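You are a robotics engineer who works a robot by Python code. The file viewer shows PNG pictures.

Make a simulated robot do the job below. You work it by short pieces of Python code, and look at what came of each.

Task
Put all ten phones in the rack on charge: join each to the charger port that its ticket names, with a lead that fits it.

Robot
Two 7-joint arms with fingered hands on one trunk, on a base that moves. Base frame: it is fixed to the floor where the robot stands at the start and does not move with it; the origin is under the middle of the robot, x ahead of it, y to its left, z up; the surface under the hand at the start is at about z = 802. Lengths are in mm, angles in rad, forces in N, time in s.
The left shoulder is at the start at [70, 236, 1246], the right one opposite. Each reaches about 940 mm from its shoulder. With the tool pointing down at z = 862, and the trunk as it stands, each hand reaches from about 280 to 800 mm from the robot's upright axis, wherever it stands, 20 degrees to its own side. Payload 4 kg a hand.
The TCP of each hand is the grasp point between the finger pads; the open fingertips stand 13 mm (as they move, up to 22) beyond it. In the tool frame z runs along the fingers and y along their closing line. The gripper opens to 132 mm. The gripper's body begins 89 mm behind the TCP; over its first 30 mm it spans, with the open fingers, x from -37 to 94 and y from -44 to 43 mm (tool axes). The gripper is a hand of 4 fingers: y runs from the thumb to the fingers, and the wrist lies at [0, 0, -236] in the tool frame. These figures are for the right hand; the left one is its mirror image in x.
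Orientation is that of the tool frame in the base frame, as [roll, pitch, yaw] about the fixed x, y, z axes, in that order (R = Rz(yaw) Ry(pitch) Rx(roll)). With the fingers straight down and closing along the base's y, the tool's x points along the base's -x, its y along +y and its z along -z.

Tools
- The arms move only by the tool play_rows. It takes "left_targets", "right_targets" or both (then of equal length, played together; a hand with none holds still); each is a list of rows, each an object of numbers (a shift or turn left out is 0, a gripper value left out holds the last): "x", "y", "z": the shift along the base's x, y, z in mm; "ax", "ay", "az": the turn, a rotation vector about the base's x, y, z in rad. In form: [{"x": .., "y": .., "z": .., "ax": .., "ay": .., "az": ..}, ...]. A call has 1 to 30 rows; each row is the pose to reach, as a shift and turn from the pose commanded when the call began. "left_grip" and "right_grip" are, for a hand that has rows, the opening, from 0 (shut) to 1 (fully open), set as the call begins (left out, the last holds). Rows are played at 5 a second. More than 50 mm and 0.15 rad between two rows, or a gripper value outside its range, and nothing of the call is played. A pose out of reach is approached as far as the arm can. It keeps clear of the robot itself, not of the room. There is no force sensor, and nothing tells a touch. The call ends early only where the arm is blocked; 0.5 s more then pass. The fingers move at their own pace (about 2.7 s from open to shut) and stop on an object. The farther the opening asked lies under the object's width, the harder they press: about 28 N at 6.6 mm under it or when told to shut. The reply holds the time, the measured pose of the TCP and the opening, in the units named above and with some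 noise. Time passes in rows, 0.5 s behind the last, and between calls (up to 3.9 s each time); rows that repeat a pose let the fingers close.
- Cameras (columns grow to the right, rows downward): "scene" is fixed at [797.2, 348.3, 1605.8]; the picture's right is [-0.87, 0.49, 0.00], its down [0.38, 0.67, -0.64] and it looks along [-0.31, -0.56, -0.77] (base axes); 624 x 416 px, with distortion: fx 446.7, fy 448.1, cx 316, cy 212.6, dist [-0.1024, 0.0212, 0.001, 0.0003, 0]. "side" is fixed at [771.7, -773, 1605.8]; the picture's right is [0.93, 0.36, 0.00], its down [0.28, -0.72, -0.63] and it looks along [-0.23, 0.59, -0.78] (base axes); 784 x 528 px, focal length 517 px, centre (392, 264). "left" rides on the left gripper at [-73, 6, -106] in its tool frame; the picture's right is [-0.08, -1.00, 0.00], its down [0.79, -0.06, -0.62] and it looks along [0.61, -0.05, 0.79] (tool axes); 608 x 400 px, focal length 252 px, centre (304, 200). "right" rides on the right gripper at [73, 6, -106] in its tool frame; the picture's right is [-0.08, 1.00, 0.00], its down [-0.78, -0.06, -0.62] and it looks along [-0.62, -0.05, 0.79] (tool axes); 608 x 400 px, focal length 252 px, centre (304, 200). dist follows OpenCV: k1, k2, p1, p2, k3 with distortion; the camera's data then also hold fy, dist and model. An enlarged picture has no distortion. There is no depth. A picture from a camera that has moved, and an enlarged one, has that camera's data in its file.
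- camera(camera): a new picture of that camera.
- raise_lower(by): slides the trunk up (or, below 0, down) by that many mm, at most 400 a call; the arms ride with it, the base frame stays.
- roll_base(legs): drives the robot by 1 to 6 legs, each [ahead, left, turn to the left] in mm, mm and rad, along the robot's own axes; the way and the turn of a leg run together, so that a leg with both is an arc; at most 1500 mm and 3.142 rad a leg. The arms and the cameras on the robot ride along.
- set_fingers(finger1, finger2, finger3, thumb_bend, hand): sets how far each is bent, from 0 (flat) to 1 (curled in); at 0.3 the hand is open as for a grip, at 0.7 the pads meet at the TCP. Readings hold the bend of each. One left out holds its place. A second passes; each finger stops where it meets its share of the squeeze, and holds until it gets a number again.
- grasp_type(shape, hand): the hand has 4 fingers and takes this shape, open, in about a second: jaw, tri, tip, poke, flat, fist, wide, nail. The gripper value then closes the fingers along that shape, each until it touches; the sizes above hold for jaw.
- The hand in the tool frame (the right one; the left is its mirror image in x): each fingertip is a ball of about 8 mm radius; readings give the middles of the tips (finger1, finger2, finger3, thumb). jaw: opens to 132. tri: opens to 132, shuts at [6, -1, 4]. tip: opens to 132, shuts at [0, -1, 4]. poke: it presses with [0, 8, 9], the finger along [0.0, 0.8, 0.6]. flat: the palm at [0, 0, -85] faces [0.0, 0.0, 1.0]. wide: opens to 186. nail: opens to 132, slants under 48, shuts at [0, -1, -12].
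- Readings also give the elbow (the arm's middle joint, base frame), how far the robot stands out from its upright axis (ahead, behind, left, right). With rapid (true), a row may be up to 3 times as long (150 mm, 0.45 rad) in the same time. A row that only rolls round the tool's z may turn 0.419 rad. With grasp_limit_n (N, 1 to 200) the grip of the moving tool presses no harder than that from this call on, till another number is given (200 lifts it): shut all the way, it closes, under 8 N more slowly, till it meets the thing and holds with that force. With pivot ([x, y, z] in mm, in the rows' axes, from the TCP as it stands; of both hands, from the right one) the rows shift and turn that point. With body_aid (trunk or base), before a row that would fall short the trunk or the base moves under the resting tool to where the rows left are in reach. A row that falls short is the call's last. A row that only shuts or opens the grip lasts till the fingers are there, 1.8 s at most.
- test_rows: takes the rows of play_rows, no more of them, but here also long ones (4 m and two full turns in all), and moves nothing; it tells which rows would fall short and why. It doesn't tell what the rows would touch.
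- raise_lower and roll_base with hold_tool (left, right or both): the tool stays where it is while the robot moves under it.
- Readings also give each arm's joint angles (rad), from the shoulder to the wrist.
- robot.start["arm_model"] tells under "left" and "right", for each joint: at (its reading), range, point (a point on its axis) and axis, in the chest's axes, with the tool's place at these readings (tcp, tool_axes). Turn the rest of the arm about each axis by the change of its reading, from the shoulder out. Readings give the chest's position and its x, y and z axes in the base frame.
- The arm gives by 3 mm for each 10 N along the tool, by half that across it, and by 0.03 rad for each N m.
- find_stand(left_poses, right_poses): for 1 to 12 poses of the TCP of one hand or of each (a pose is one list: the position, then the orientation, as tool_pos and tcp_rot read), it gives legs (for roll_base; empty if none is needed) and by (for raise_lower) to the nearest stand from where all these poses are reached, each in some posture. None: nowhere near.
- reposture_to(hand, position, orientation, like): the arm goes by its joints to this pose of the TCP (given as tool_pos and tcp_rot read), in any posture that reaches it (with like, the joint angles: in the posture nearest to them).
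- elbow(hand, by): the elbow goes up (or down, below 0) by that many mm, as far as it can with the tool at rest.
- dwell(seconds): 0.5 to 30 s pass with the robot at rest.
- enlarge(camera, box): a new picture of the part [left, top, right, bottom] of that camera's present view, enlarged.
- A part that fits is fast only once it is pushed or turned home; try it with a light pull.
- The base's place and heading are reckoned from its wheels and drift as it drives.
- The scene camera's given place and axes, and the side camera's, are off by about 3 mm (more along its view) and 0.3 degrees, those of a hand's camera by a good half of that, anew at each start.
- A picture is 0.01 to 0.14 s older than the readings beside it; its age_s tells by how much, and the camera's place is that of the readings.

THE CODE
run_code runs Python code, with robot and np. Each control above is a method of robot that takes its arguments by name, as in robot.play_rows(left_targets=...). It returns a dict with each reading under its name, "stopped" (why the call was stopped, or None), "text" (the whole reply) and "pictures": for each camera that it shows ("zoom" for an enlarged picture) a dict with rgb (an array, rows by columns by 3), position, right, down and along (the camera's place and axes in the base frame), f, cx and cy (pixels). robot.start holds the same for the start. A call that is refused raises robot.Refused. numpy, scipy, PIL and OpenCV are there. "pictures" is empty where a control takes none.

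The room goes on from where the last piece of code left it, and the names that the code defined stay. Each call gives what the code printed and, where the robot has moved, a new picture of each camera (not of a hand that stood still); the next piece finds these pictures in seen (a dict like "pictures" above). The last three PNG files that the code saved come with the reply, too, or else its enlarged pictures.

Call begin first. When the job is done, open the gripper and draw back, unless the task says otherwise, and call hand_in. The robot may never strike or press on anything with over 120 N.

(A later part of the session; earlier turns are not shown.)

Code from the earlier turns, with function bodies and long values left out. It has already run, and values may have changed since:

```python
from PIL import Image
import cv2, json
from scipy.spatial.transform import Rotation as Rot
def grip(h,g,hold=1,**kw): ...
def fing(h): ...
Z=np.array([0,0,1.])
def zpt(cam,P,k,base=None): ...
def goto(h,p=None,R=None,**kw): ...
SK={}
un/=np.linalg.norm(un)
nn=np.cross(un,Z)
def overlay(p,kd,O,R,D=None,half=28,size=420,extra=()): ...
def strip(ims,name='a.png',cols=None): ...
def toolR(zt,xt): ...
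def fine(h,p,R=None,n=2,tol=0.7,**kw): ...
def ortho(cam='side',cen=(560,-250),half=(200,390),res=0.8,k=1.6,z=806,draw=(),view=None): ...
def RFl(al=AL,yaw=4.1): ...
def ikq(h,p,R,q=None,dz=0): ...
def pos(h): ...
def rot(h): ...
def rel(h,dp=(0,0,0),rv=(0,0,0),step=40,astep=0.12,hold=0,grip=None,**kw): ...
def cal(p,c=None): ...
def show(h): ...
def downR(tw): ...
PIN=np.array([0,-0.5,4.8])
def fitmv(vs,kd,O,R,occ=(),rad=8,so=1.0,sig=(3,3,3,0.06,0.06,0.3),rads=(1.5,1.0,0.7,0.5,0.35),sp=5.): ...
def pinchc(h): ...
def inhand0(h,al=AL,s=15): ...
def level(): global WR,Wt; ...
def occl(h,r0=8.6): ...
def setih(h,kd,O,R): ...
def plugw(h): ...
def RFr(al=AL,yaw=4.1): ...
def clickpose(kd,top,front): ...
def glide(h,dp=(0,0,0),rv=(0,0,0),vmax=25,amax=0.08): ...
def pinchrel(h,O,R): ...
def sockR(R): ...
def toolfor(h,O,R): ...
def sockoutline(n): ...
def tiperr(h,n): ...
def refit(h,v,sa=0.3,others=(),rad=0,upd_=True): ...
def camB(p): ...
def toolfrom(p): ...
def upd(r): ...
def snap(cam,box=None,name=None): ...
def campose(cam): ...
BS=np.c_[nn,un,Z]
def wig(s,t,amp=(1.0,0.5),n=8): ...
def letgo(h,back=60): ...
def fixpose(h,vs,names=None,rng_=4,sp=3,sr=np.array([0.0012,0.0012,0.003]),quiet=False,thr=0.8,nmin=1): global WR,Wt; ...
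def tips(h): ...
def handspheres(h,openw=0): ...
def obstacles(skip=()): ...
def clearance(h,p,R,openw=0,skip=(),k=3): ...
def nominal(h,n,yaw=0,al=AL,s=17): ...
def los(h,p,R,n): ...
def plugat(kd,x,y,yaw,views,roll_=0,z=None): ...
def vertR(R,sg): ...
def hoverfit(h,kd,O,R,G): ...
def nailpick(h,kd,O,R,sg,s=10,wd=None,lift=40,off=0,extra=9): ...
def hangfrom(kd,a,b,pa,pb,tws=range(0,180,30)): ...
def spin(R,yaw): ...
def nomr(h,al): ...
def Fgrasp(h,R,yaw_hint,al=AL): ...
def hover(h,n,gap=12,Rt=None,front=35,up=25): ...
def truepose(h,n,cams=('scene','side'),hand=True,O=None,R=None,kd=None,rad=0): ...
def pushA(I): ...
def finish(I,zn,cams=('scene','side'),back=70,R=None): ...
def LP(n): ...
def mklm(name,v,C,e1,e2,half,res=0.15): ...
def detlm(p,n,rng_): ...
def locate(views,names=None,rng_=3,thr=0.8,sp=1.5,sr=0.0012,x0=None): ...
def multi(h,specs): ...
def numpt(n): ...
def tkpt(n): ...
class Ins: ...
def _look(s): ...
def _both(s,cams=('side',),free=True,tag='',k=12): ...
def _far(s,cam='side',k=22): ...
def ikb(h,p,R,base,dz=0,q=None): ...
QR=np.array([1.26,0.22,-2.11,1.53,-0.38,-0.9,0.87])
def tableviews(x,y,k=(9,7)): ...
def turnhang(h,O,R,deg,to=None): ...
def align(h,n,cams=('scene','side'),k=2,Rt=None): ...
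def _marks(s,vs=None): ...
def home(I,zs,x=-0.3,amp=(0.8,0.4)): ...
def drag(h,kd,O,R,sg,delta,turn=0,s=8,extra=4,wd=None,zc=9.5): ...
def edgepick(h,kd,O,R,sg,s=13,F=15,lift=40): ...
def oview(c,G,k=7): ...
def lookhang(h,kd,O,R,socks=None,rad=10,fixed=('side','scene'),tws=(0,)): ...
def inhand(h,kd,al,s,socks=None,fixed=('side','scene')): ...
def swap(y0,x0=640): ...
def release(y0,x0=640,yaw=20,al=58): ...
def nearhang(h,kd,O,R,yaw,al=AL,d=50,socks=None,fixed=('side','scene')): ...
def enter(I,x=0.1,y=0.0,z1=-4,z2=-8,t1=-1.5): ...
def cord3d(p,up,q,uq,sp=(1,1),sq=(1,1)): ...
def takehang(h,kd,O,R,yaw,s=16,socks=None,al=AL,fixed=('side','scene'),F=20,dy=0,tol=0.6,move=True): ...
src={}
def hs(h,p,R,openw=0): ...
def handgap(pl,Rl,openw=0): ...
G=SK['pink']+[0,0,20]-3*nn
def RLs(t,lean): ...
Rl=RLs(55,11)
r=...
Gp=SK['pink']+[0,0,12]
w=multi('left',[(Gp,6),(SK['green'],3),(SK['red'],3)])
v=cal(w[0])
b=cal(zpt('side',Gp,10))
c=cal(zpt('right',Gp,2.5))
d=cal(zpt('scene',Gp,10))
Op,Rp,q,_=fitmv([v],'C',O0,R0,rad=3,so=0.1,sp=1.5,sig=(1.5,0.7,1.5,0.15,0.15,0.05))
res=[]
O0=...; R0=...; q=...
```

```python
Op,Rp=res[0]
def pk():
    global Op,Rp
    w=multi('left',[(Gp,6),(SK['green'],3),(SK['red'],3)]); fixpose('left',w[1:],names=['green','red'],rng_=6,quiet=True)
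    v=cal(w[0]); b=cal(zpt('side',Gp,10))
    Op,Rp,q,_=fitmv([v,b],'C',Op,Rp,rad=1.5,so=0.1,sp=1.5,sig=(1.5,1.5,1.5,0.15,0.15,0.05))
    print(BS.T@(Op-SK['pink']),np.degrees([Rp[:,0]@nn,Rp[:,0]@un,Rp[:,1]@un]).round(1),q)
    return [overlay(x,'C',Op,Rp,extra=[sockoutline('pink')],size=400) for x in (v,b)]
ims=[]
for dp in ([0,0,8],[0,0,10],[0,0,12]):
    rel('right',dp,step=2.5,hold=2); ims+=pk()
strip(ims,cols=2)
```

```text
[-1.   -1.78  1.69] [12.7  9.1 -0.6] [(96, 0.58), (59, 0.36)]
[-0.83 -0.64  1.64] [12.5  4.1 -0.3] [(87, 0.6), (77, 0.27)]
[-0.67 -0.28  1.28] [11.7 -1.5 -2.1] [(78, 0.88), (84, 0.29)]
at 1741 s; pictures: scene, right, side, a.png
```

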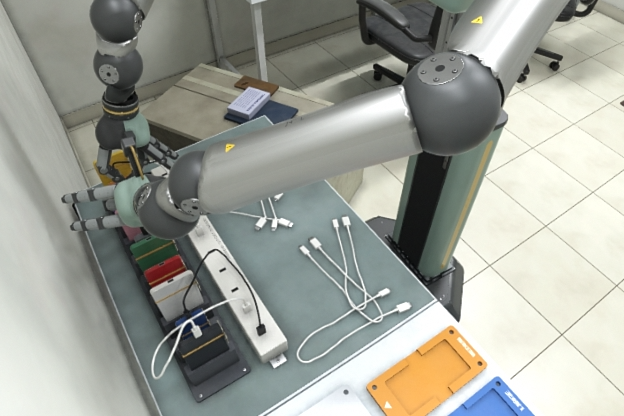

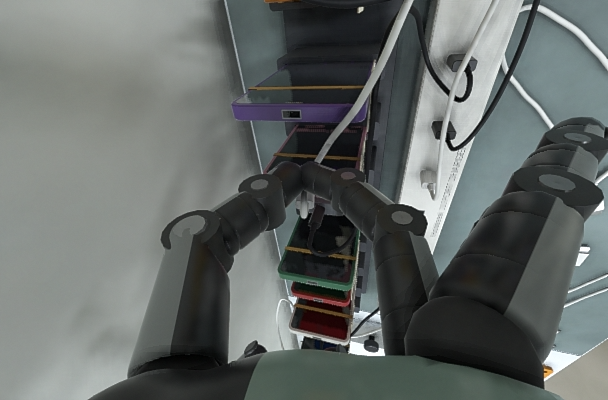

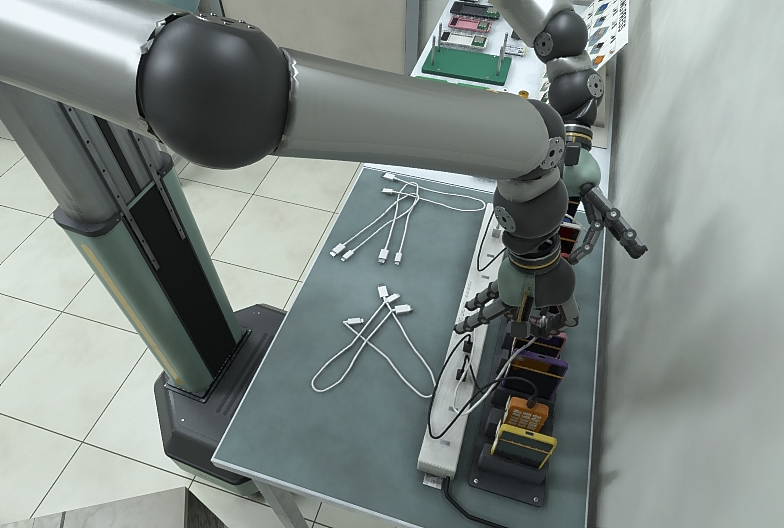

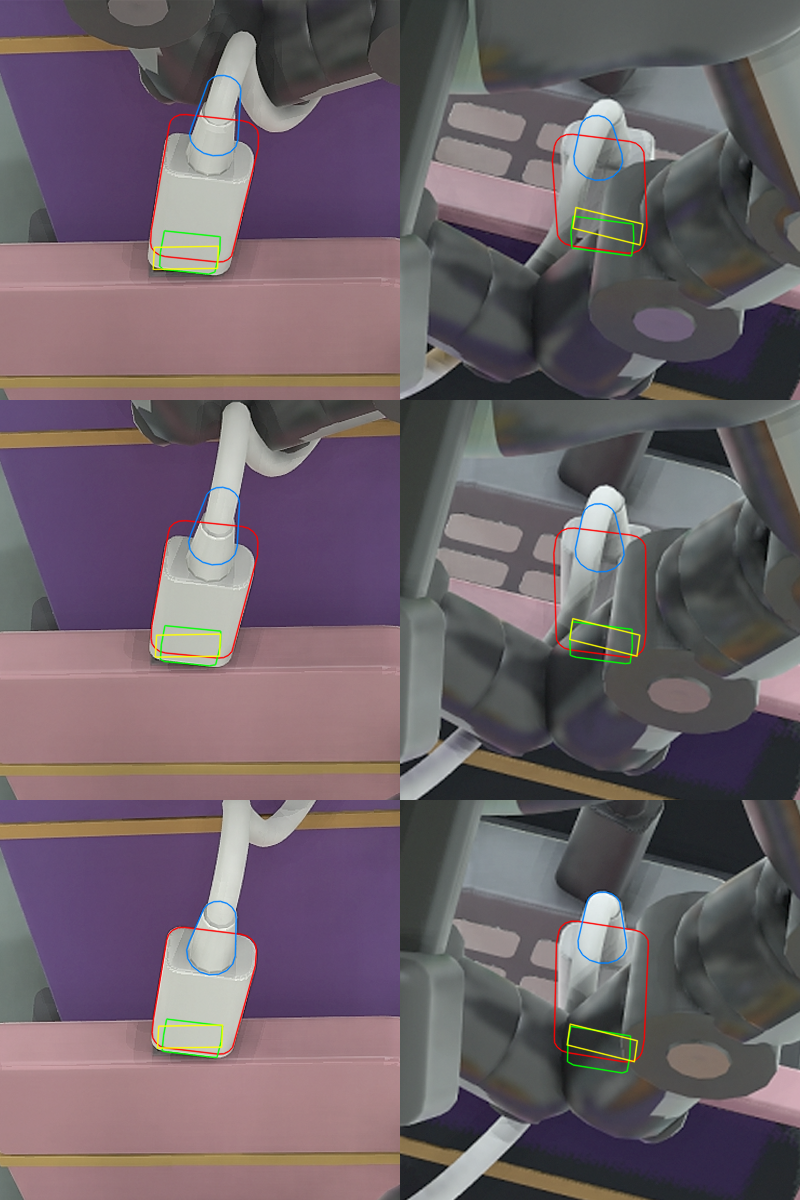

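```python
ims=[]
for dp in ([0,0,15],[0,0,25]):
    rel('right',dp,step=4,hold=2); ims+=pk()
rel('right',[-40,-110,50],step=20,hold=2); ims+=pk()
strip(ims,cols=2)
```

```text
[-0.75 -0.15  1.48] [11.8 -1.1 -1.7] [(79, 0.85), (84, 0.31)]
[-0.5   0.15  2.12] [12.4 -1.9 -3.9] [(78, 0.74), (85, 0.54)]
[-0.65 -0.17  1.28] [11.6 -1.6 -3.7] [(78, 0.87), (83, 0.2)]
at 1747 s; pictures: scene, right, side, a.png
```

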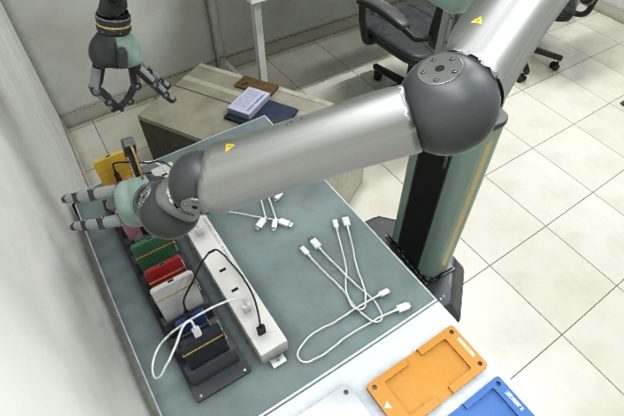

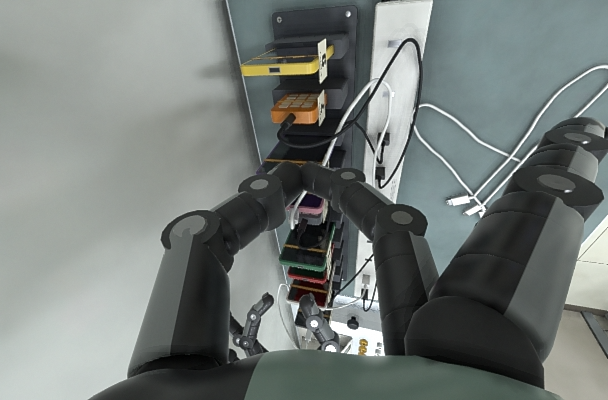

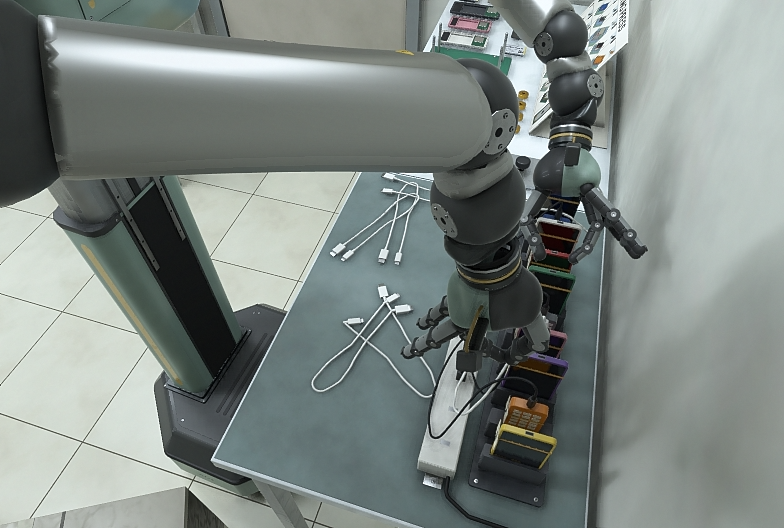

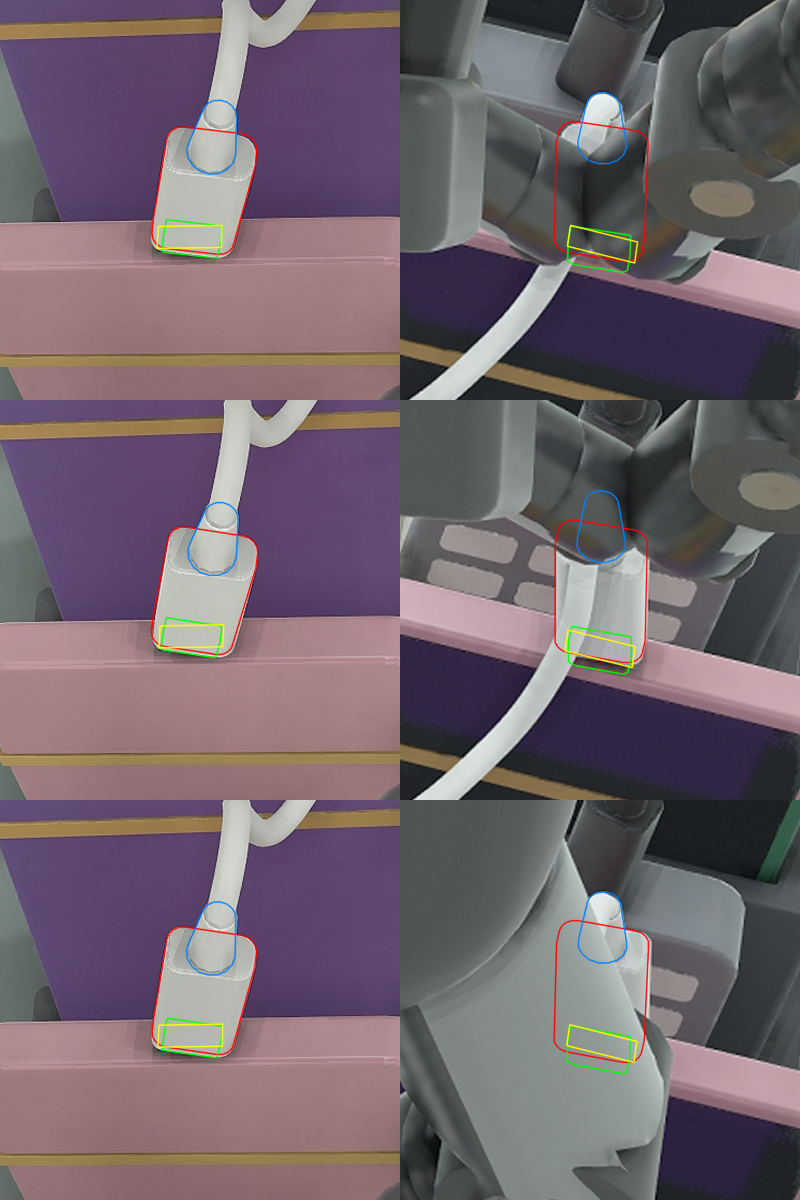

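```python
goto('right',[640,-500,1130],RFr(58,20),step=25,astep=0.1)
Rl=RLs(55,11.5)
Gq=Op-16*Rp[:,0]
fine('left',Gq-35*Rl[:,2]-Rl@PIN,Rl,step=10,grip=0.17); fing('left')
def pk2(rad=1.5,hand=True):
    global Op,Rp
    w=multi('left',[(Gp,4.5),(SK['purple'],3),(SK['yellow'],4)]); fixpose('left',w[1:],names=['purple','yellow'],rng_=5)
    v=cal(w[0]); b=cal(zpt('side',Gp,10))
    Op,Rp,q,_=fitmv([v,b],'C',Op,Rp,occ=occl('left'),rad=rad,so=0.1,sp=1.5,sig=(1.5,1.5,1.5,0.1,0.1,0.05))
    print(BS.T@(Op-SK['pink']),np.degrees([Rp[:,0]@nn,Rp[:,0]@un,Rp[:,1]@un]).round(1),q,'pinch',pinchrel('left',Op,Rp))
    return [overlay(x,'C',Op,Rp,extra=[sockoutline('pink')],size=400) for x in (v,b)]
strip(pk2())
```

```text
SHORT right [-18.9   -8.41   4.57] 0.396 [-0.03 -0.13 -0.66  2.05  1.46 -0.3  -1.63]
left tip w 21.3 bend [0.02, 0.63, 0.0, 0.63] tips [[-22.9, 101.8, -11.1], [-0.7, 19.2, 5.8], [23.3, 102.9, -12.1], [-0.7, -20.2, 4.1]] t 1759.8
fixpose [0.39 0.05 0.05] [ 0.  -0.   0.1] 0.01 ['purple', 'purple'] 
[-0.45  1.5   1.73] [12.2  2.2 -3.8] [(79, 0.89), (81, 0.7)] pinch [-34.14  -1.67 -28.39]
at 1760 s; pictures: scene, right, left, side, a.png
```

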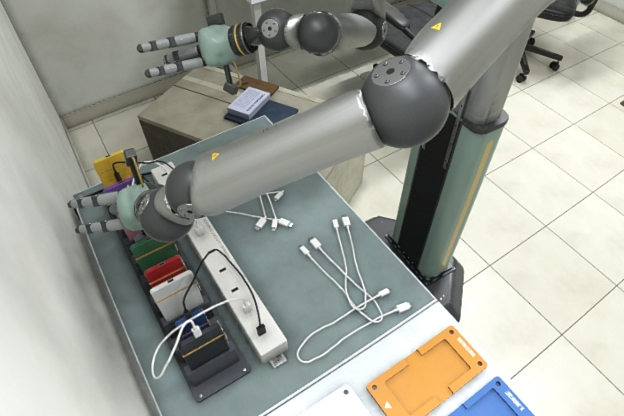

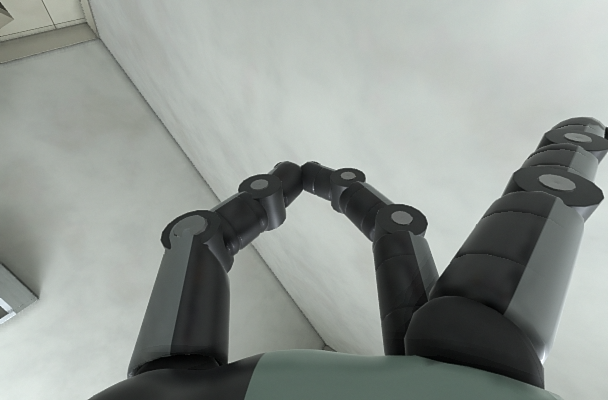

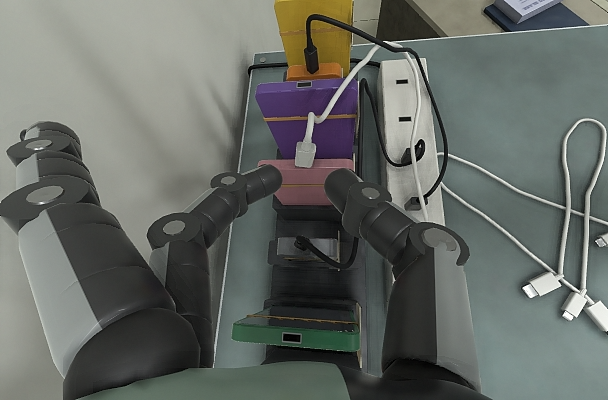

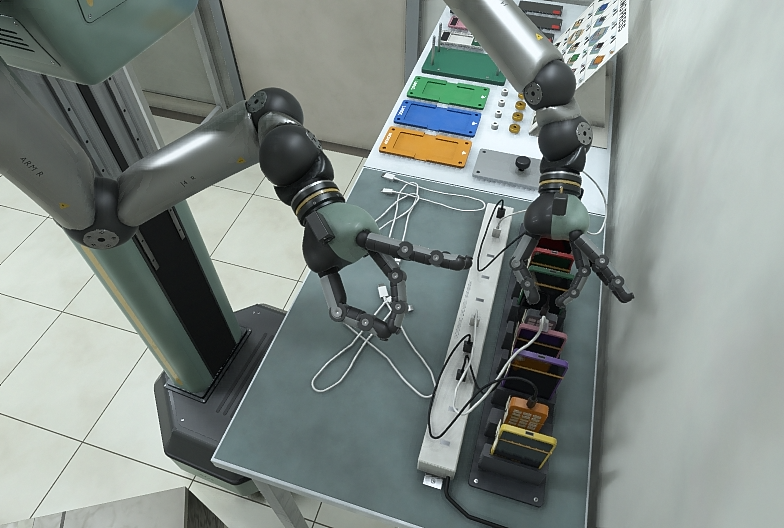

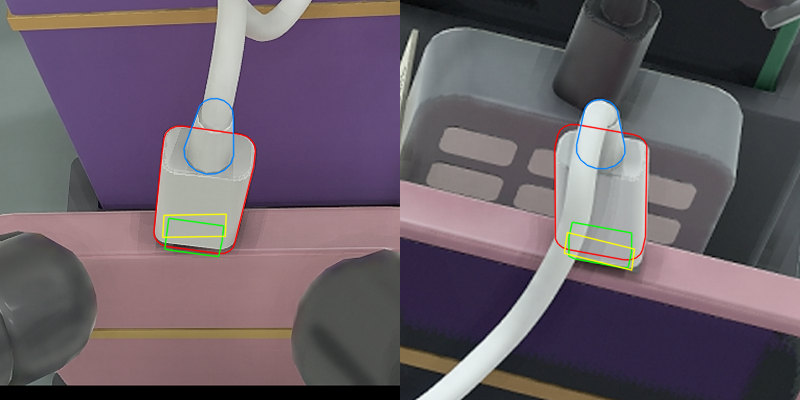

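```python
def pk2(rad=1.5):
    global Op,Rp
    w=multi('left',[(Gp,4.5),(SK['purple'],4),(SK['green'],3)]); fixpose('left',w[1:],names=['purple','green'],rng_=5)
    v=cal(w[0]); b=cal(zpt('side',Gp,10))
    Op,Rp,q,_=fitmv([v,b],'C',Op,Rp,occ=occl('left'),rad=rad,so=0.1,sp=1.5,sig=(1.5,1.0,1.5,0.1,0.1,0.05))
    print(BS.T@(Op-SK['pink']),np.degrees([Rp[:,0]@nn,Rp[:,0]@un,Rp[:,1]@un]).round(1),q,'pinch',pinchrel('left',Op,Rp))
    return [overlay(x,'C',Op,Rp,extra=[sockoutline('pink')],size=400) for x in (v,b)]
Op=SK['pink']+BS@[-0.6,-0.1,1.4]; Rp=Rot.from_rotvec(un*np.radians(-12)).as_matrix()@downR(4.1)
ims=pk2()
Gq=Op-16*Rp[:,0]; Gq-=un*((Gq-SK['pink'])@un)
fine('left',Gq-Rl@PIN,Rl,step=6); ims+=pk2(); show('left'); strip(ims,cols=2)
```

```text
fixpose [ 0.06 -0.49 -0.52] [-0.   0.   0.6] 0.0 ['purple', 'green'] 
[-0.34  0.51  1.43] [12.3  0.3 -2.1] [(66, 0.94), (83, 0.6)] pinch [-34.9   -0.85 -27.72]
fixpose [ 0.36 -0.38  0.38] [-0. -0.  0.] 0.0 ['purple'] 
[-0.34  0.48  1.62] [12.4  0.4 -2.9] [(67, 0.87), (83, 0.72)] pinch [-15.52  -0.48   2.25]
left pos [ 831.8 -318.4  975.9] z [ 0.17 -0.81 -0.56] x [ 0.12  0.58 -0.8 ] w 21.3 q [ 1.17  0.21 -1.75  0.69 -0.37  0.64  2.26] elb [ 520.   -3. 1299.] t 1762.9
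at 1763 s; pictures: scene, left, side, a.png
```

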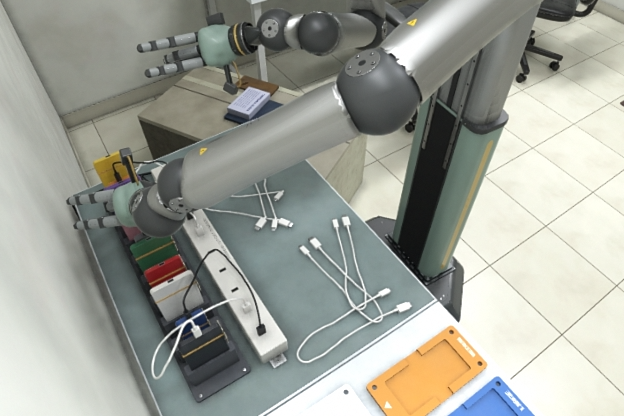

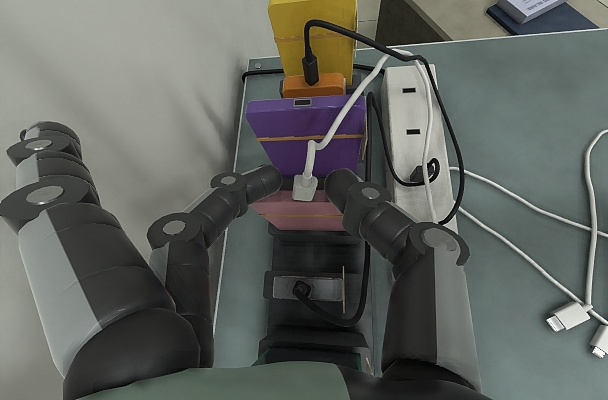

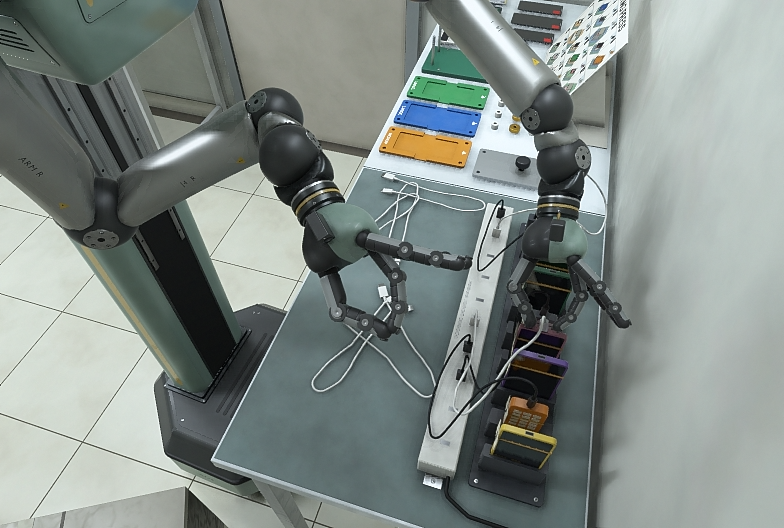

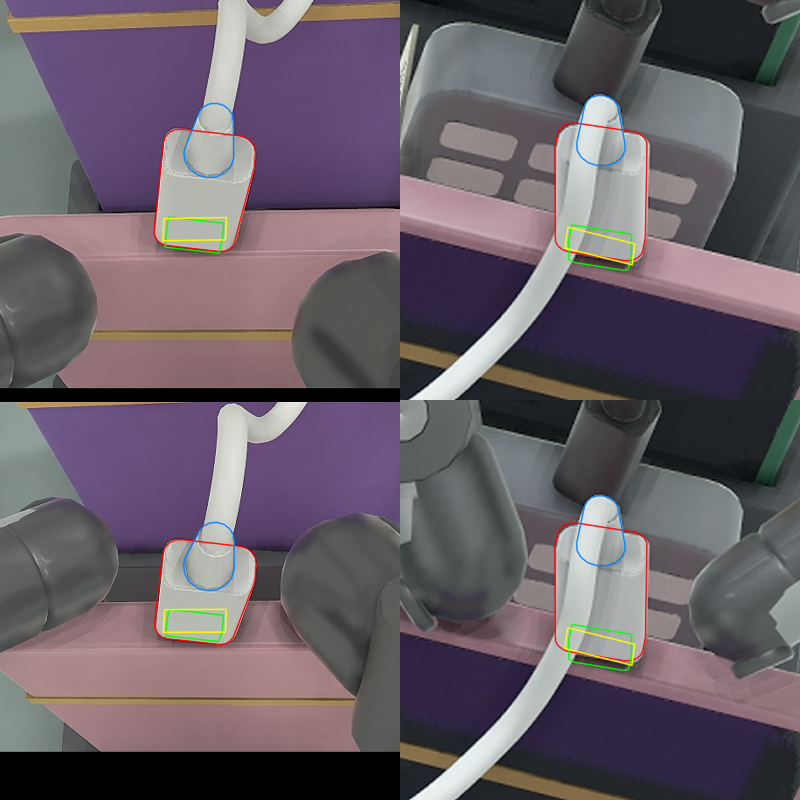

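```python
rel('left',2.2*un-0.7*nn,hold=3); ims=pk2()
grip('left',0.0,hold=8,grasp_limit_n=4); fing('left'); ims+=pk2(); strip(ims,cols=2)
```

```text
fixpose [-0.36 -0.08 -0.02] [-0.  0. -0.] 0.0 ['purple'] 
[-0.42  1.36  1.95] [12.3  2.4 -3.4] [(61, 0.87), (81, 0.74)] pinch [-15.1   -1.61   0.36]
left tip w 8.0 bend [0.18, 0.68, 0.17, 0.67] tips [[-22.5, 87.3, -0.7], [-0.1, 11.5, 5.0], [22.8, 86.9, -1.1], [-0.6, -14.4, 2.9]] t 1766.2
fixpose [0.04 0.01 0.  ] [ 0. -0.  0.] 0.0 ['purple'] 
[-0.3   1.41  1.94] [13.4  2.6 -3.1] [(40, 0.72), (59, 0.56)] pinch [-15.17  -1.37   0.44]
at 1766 s; pictures: scene, left, side, a.png
```

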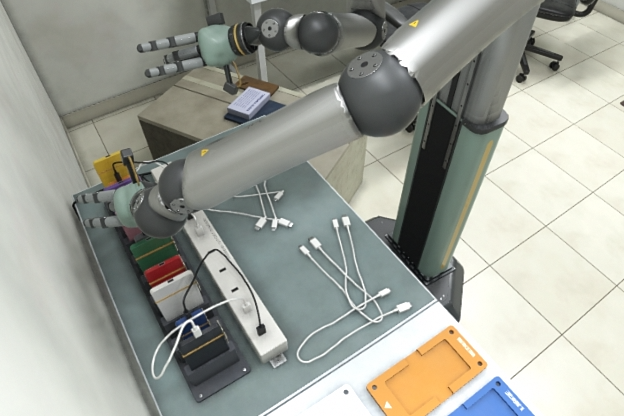

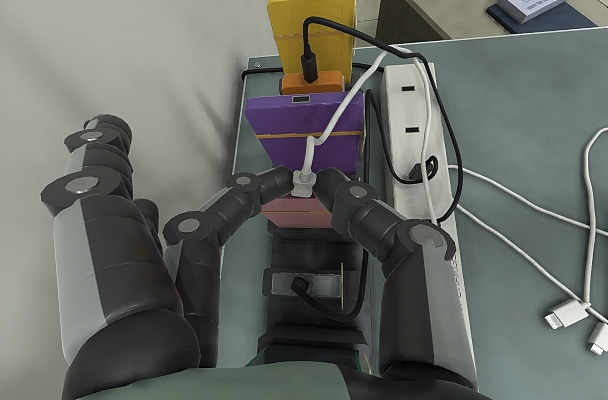

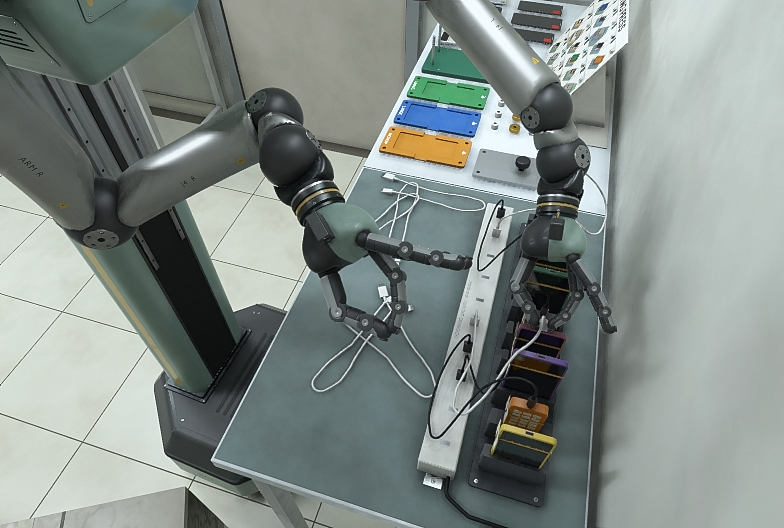

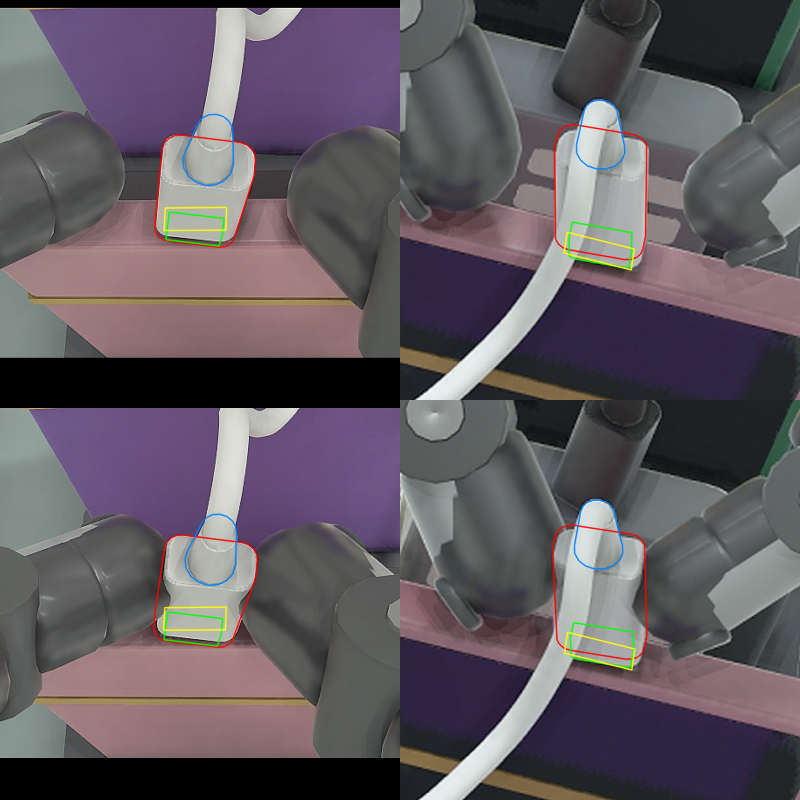

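```python
grip('left',0.0,hold=3,grasp_limit_n=10); grip('left',0.0,hold=3,grasp_limit_n=16); fing('left')
def turnabout(h,c,rv,dp=(0,0,0),**kw):
    M=Rot.from_rotvec(rv).as_matrix(); p=pos(h)
    return rel(h,c+M@(p-c)-p+np.array(dp,float),rv,**kw)
cpt=SK['pink']+[0,0,-1.5]; ims=[]
for i in range(2):
    rv=un*np.radians(6); turnabout('left',cpt,rv,[0,0,-0.5],step=1.5,astep=0.025,hold=2)
    M=Rot.from_rotvec(rv).as_matrix(); Op=cpt+M@(Op-cpt)+[0,0,-0.5]; Rp=M@Rp
    ims+=pk2(rad=1)
show('left'); strip(ims,cols=2)
```

```text
left tip w 7.3 bend [0.26, 0.68, 0.27, 0.68] tips [[-22.8, 77.7, 3.1], [-0.5, 11.6, 4.8], [23.0, 78.1, 3.1], [0.2, -11.5, 2.5]] t 1767.9
fixpose [-0.09  0.06 -0.06] [ 0.  0. -0.] 0.0 ['purple'] 
[0.2  1.58 2.04] [ 5.4  2.1 -2.8] [(24, 0.5), (44, 0.66)] pinch [-15.09  -1.66   0.67]
fixpose [-0.3  -0.63  0.51] [-0.  0. -0.] 0.0 ['purple'] 
[1.36 0.03 1.43] [-1.4 -0.6 -3.8] [(33, 0.7), (45, 0.8)] pinch [-15.12  -1.63   0.35]
left pos [ 836.6 -316.2  975.8] z [ 0.05 -0.82 -0.57] x [-0.04  0.57 -0.82] w 7.3 q [ 1.15 -0.04 -2.05  0.18 -0.16  1.06  2.68] elb [ 509.  -90. 1282.] t 1770.9
at 1771 s; pictures: scene, left, side, a.png
```

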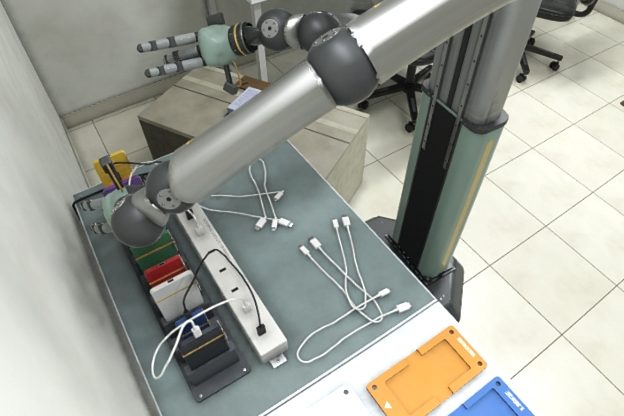

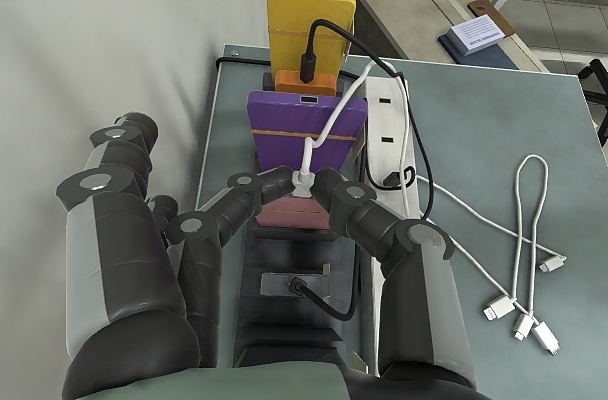

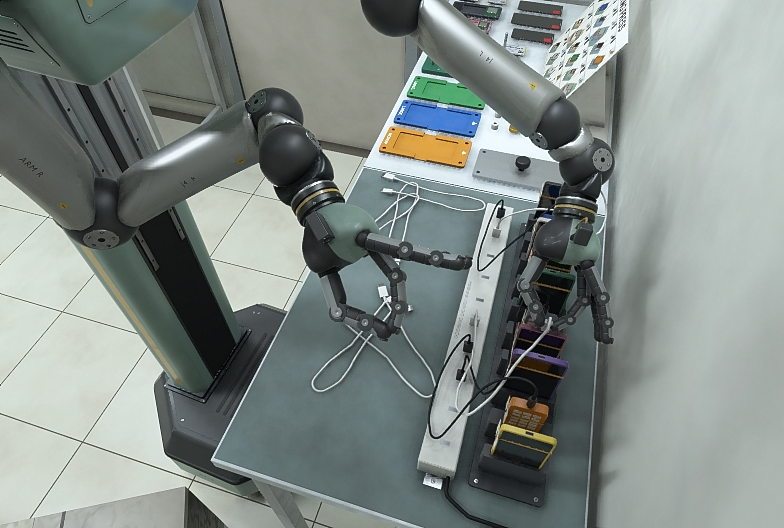

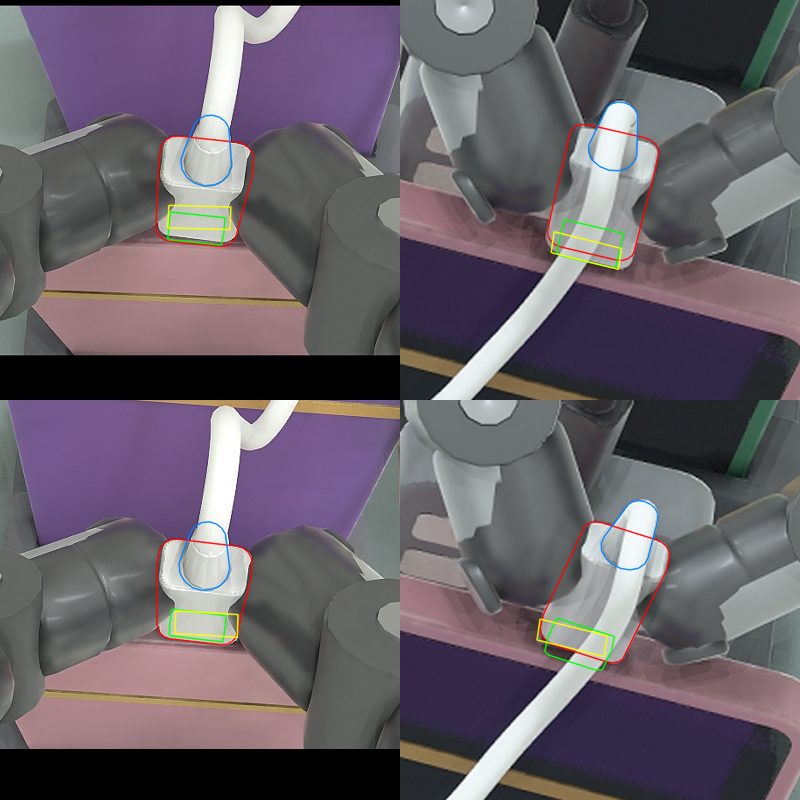

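```python
ims=[]
for dp in (-1.4*nn+[0,0,-2.5],-0.3*nn+[0,0,-3.0],[0,0,-2.0]):
    z0=pos('left')[2]; rel('left',dp,step=1.0,hold=2); print('dz',pos('left')[2]-z0)
    Op=Op+np.array(dp)*[1,1,0.2]; ims+=pk2(rad=1)
show('left'); strip(ims,cols=2)
```

```text
dz -0.9764551877011627
fixpose [ 0.22 -0.09  0.07] [-0. -0.  0.] 0.0 ['purple'] 
[1.21 0.55 1.31] [-0.8 -0.9 -4.2] [(33, 0.79), (46, 0.76)] pinch [-15.12  -1.69   0.27]
dz -1.066945743040037
fixpose [ 0.16  0.86 -0.7 ] [ 0. -0.  0.] 0.0 ['purple'] 
[0.84 0.11 0.69] [-0.8 -1.5 -4.5] [(35, 0.74), (48, 0.77)] pinch [-13.93  -1.75   0.62]
dz -0.7718354315563829
fixpose [ 0.74 -0.35  0.3 ] [-0.  -0.   0.1] 0.0 ['purple'] 
[ 0.58 -0.18 -0.28] [-0.  -0.9 -4.4] [(35, 0.74), (47, 0.79)] pinch [-13.81  -1.8    0.62]
left pos [ 835.3 -316.7  972.8] z [ 0.05 -0.82 -0.57] x [-0.04  0.57 -0.82] w 7.3 q [ 1.15 -0.02 -2.14  0.22  0.03  1.05  2.86] elb [ 510.  -77. 1279.] t 1774.4
at 1774 s; pictures: scene, side, a.png
```

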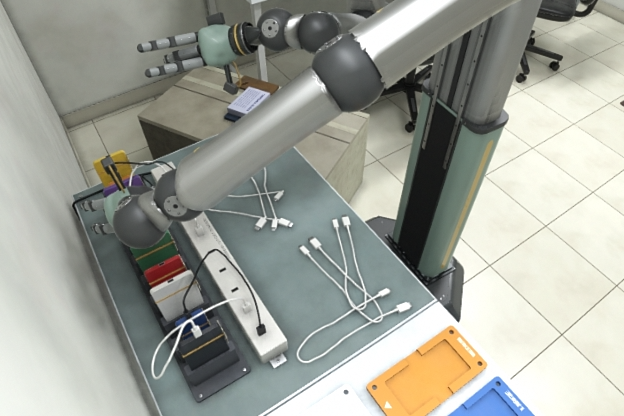

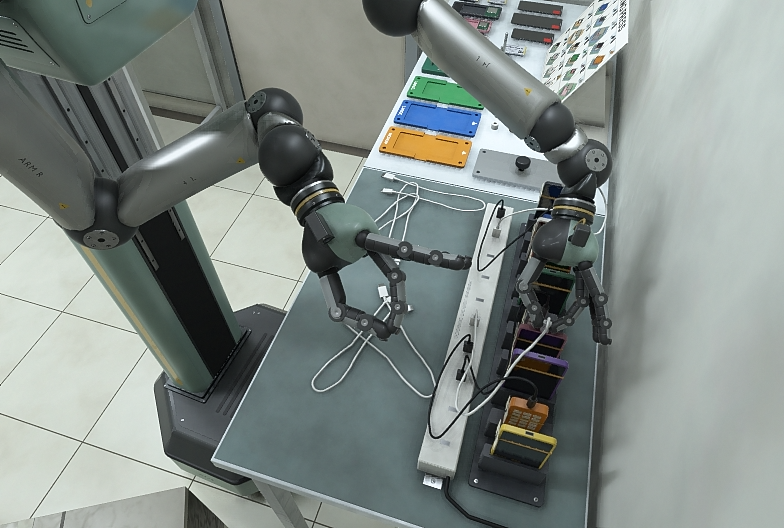

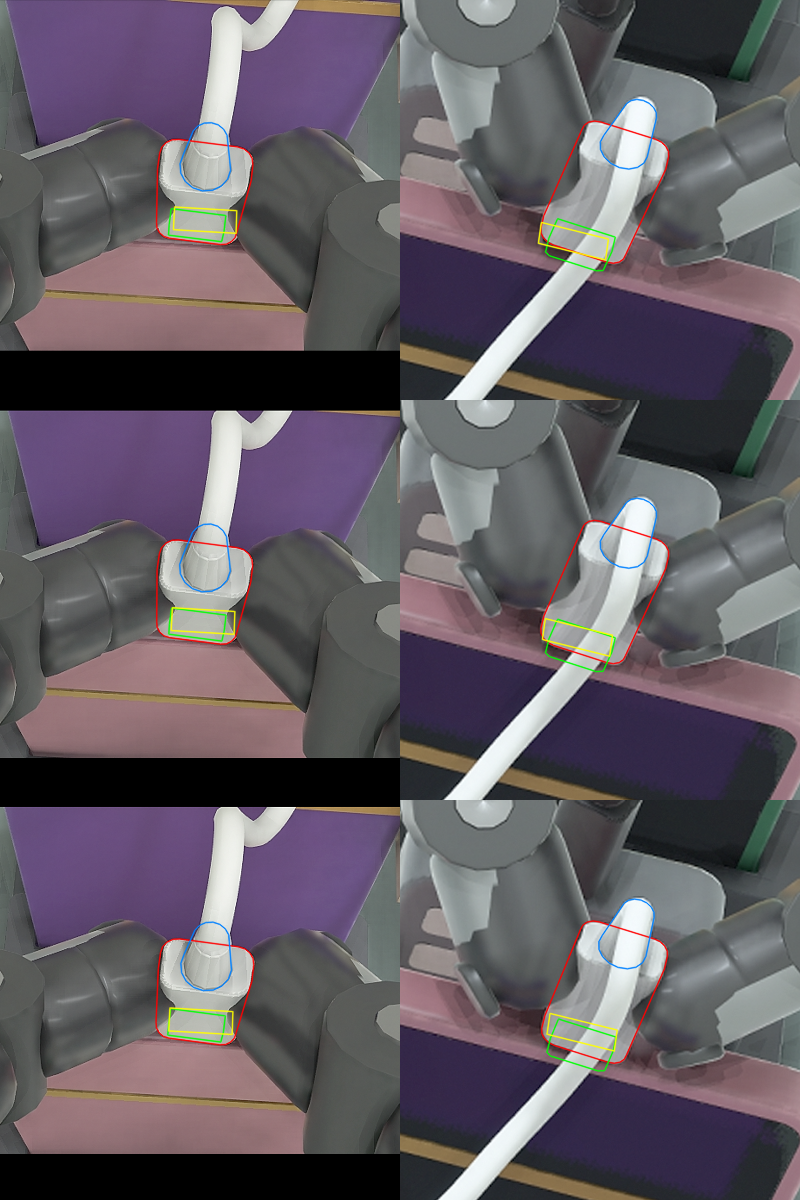

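```python
ims=[]
for dp in ([0,0,-2.5]-0.3*nn,[0,0,7.5],[0,0,4]):
    z0=pos('left')[2]; rel('left',dp,step=1.2,hold=3); print('dz',pos('left')[2]-z0)
    ims+=pk2(rad=1)
show('left'); strip(ims,cols=2)
```

```text
dz 0.14904047437346435
fixpose [-0.31  0.14 -0.12] [ 0.  0. -0.] 0.0 ['purple'] 
[ 0.48  0.28 -0.52] [ 0.1 -1.2 -4.5] [(34, 0.74), (49, 0.78)] pinch [-13.95  -1.95   0.47]
dz 1.341161370425425
fixpose [ 0.21 -0.15  0.13] [-0. -0.  0.] 0.0 ['purple'] 
[ 0.51  0.23 -0.23] [-0.2 -0.7 -4.3] [(32, 0.78), (47, 0.74)] pinch [-14.58  -1.51   0.35]
dz 0.7165699899398987
fixpose [-0.89  0.12 -0.11] [ 0.   0.  -0.1] 0.0 ['purple'] 
[-0.63  0.11 -0.02] [-0.   0.1 -3.6] [(37, 0.65), (48, 0.71)] pinch [-15.04  -1.51   0.38]
left pos [ 834.4 -316.5  974.3] z [ 0.05 -0.82 -0.57] x [-0.04  0.57 -0.82] w 6.5 q [ 1.18  0.01 -2.03  0.3  -0.18  1.01  2.66] elb [ 516.  -72. 1288.] t 1779.5
at 1779 s; pictures: scene, side, a.png
```

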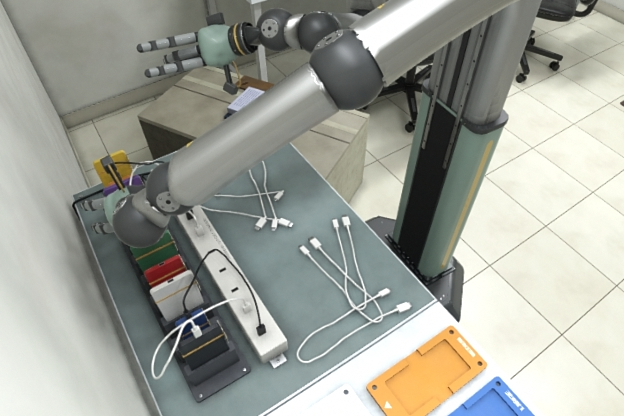

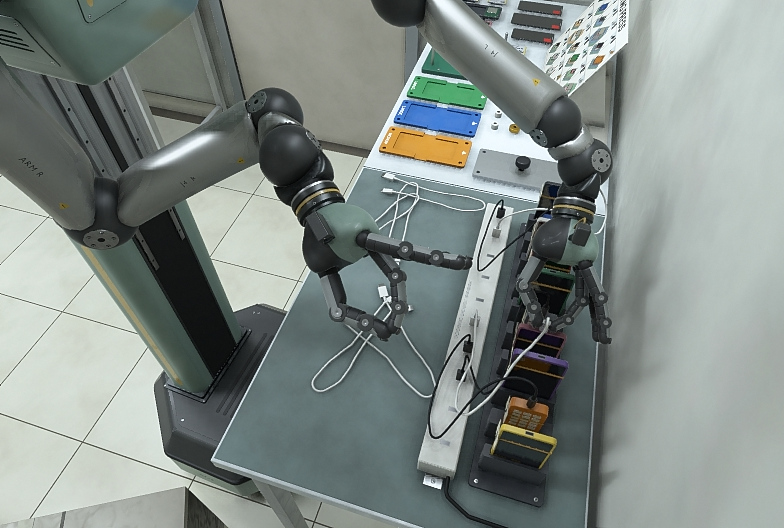

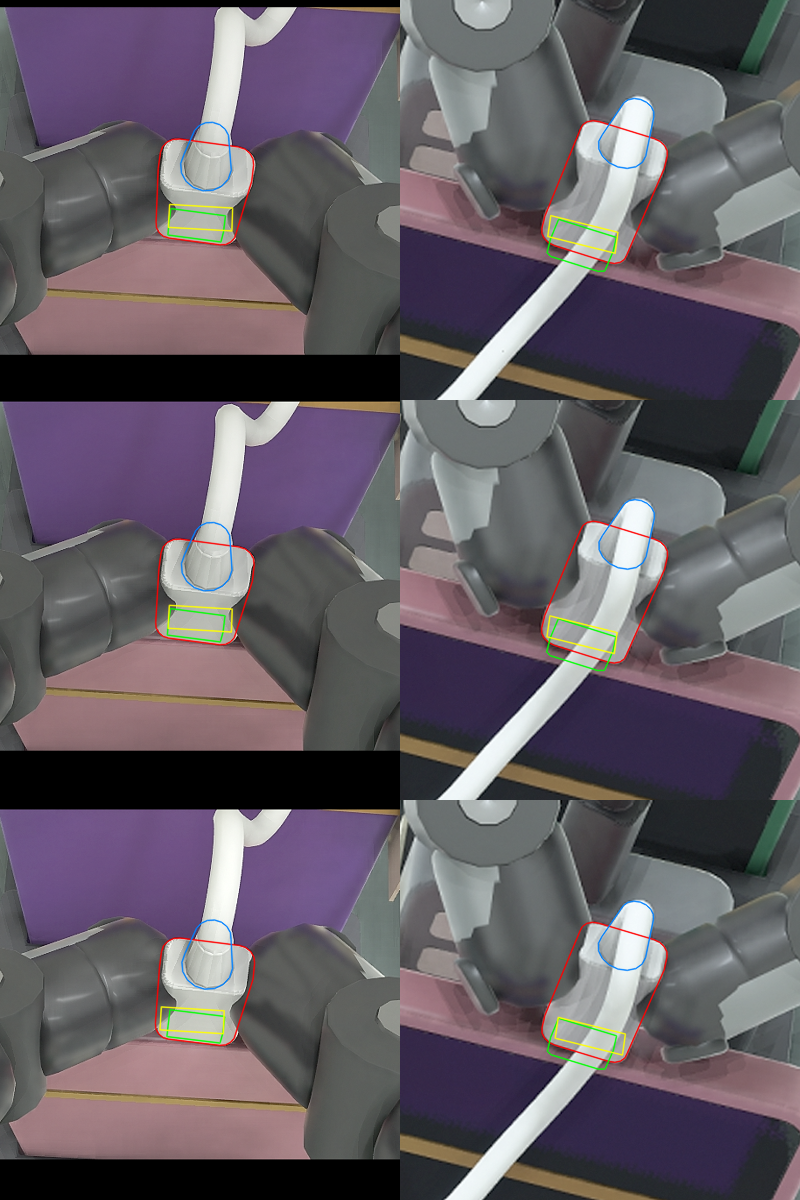

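```python
rel('left',[0,0,-9]+0.4*nn,step=1.5,hold=2); rel('left',[0,0,5],step=1.5,hold=2)
upd(robot.set_fingers(finger2=0.62,thumb_bend=0.61,hand='left')); fing('left')
zt=rot('left')[:,2]; rel('left',-zt*30,step=6); rel('left',-zt*45-20*nn+[0,0,20],-un*np.radians(10),step=15,hold=2)
w=multi('left',[(Gp,6),(SK['green'],3),(SK['red'],3),(SK['purple'],4)]); fixpose('left',w[1:],names=['green','red','purple'],rng_=6)
v=cal(w[0]); b=cal(zpt('side',Gp,10))
Op,Rp,q,_=fitmv([v,b],'C',SK['pink'].copy(),downR(4.1),rad=1.5,so=0.1,sp=1.5,sig=(1.5,1.5,1.5,0.1,0.1,0.05))
print(BS.T@(Op-SK['pink']),np.degrees([Rp[:,0]@nn,Rp[:,0]@un,Rp[:,1]@un]).round(1),q)
strip([overlay(x,'C',Op,Rp,extra=[sockoutline('pink')],size=400) for x in (v,b)]+[cv2.resize(zpt('side',SK['pink']+[0,0,3],22)['rgb'][:,128:656],(400,400))])
```

```text
left fingers w 89.6 bend [0.27, 0.62, 0.27, 0.61] tips [[-23.2, 76.9, 3.7], [0.2, 21.2, 4.5], [23.0, 78.1, 3.1], [0.7, -25.2, 3.6]] t 1783.7
fixpose [0.25 0.04 0.94] [ 0.  -0.1 -0.7] 0.01 ['green', 'red', 'purple'] 
[-0.27 -0.36 -0.47] [-0.  -1.8 -1.7] [(76, 0.63), (85, 0.85)]
at 1787 s; pictures: scene, left, side, a.png
```

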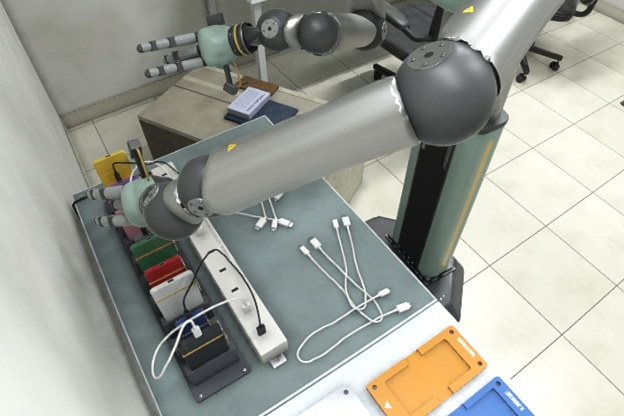

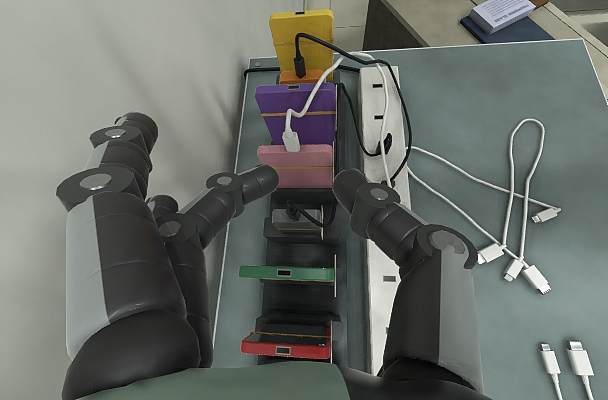

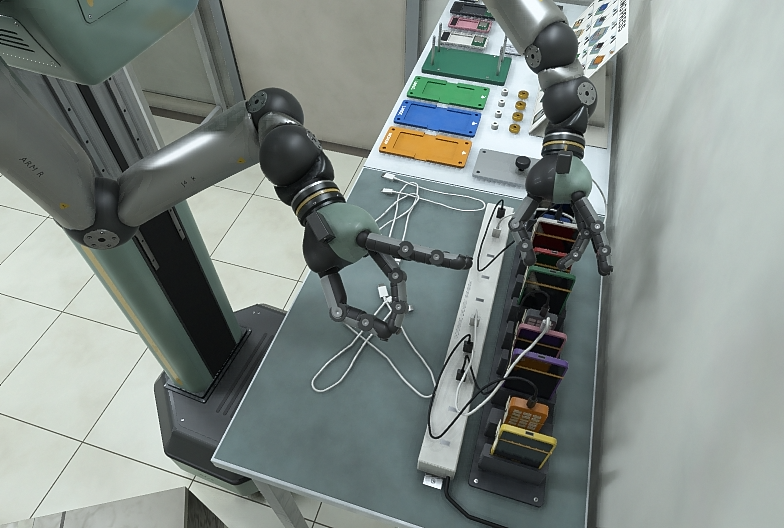

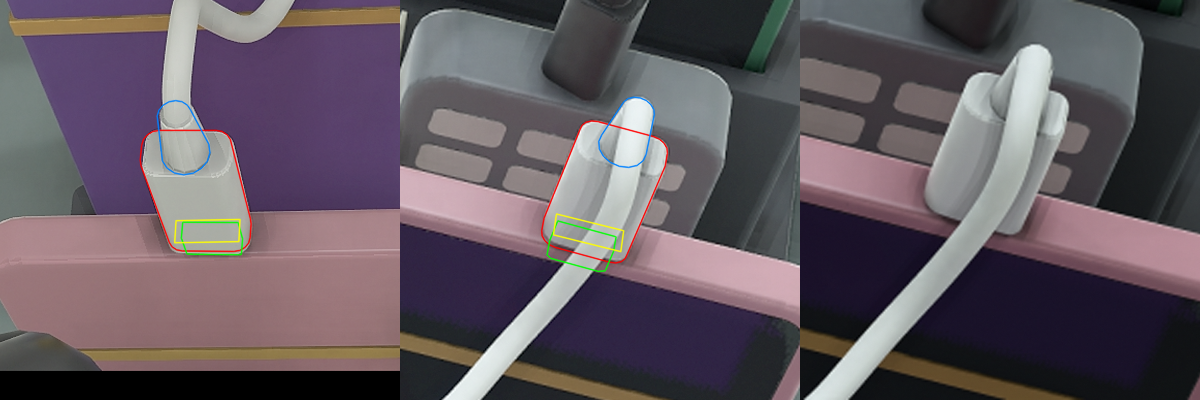

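```python
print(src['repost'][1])
goto('left',[720,-110,1130],RLs(55,11),step=25); goto('left',[600,0,1130],RFl(58,-25),step=25,astep=0.1); show('left')
upd(robot.grasp_type(shape='tip',hand='left')); grip('left',0.3,hold=3,grasp_limit_n=200)
Rd=toolR(-Z,np.array([0.1,-1,0])/np.hypot(.1,1))
print(ikq('right',[560,-480,1130],Rd,QR)); show('right')
im,p=ortho('side',cen=(560,-310),half=(150,220),res=0.4,k=2.5); Image.fromarray(im).save('a.png')
```

```text
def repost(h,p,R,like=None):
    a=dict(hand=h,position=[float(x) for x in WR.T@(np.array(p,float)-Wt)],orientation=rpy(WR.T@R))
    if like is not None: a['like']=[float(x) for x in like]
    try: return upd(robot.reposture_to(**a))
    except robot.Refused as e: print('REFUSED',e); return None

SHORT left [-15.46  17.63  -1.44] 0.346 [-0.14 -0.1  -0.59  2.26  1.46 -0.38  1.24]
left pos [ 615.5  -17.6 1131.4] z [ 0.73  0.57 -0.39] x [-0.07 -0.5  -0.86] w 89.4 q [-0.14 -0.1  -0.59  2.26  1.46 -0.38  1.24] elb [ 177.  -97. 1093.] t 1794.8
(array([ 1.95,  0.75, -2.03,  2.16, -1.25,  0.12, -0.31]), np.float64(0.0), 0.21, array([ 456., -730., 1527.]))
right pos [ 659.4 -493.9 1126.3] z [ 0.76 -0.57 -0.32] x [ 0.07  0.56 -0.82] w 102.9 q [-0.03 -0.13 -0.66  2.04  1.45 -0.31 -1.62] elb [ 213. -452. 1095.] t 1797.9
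at 1798 s; pictures: scene, left, side, a.png
```

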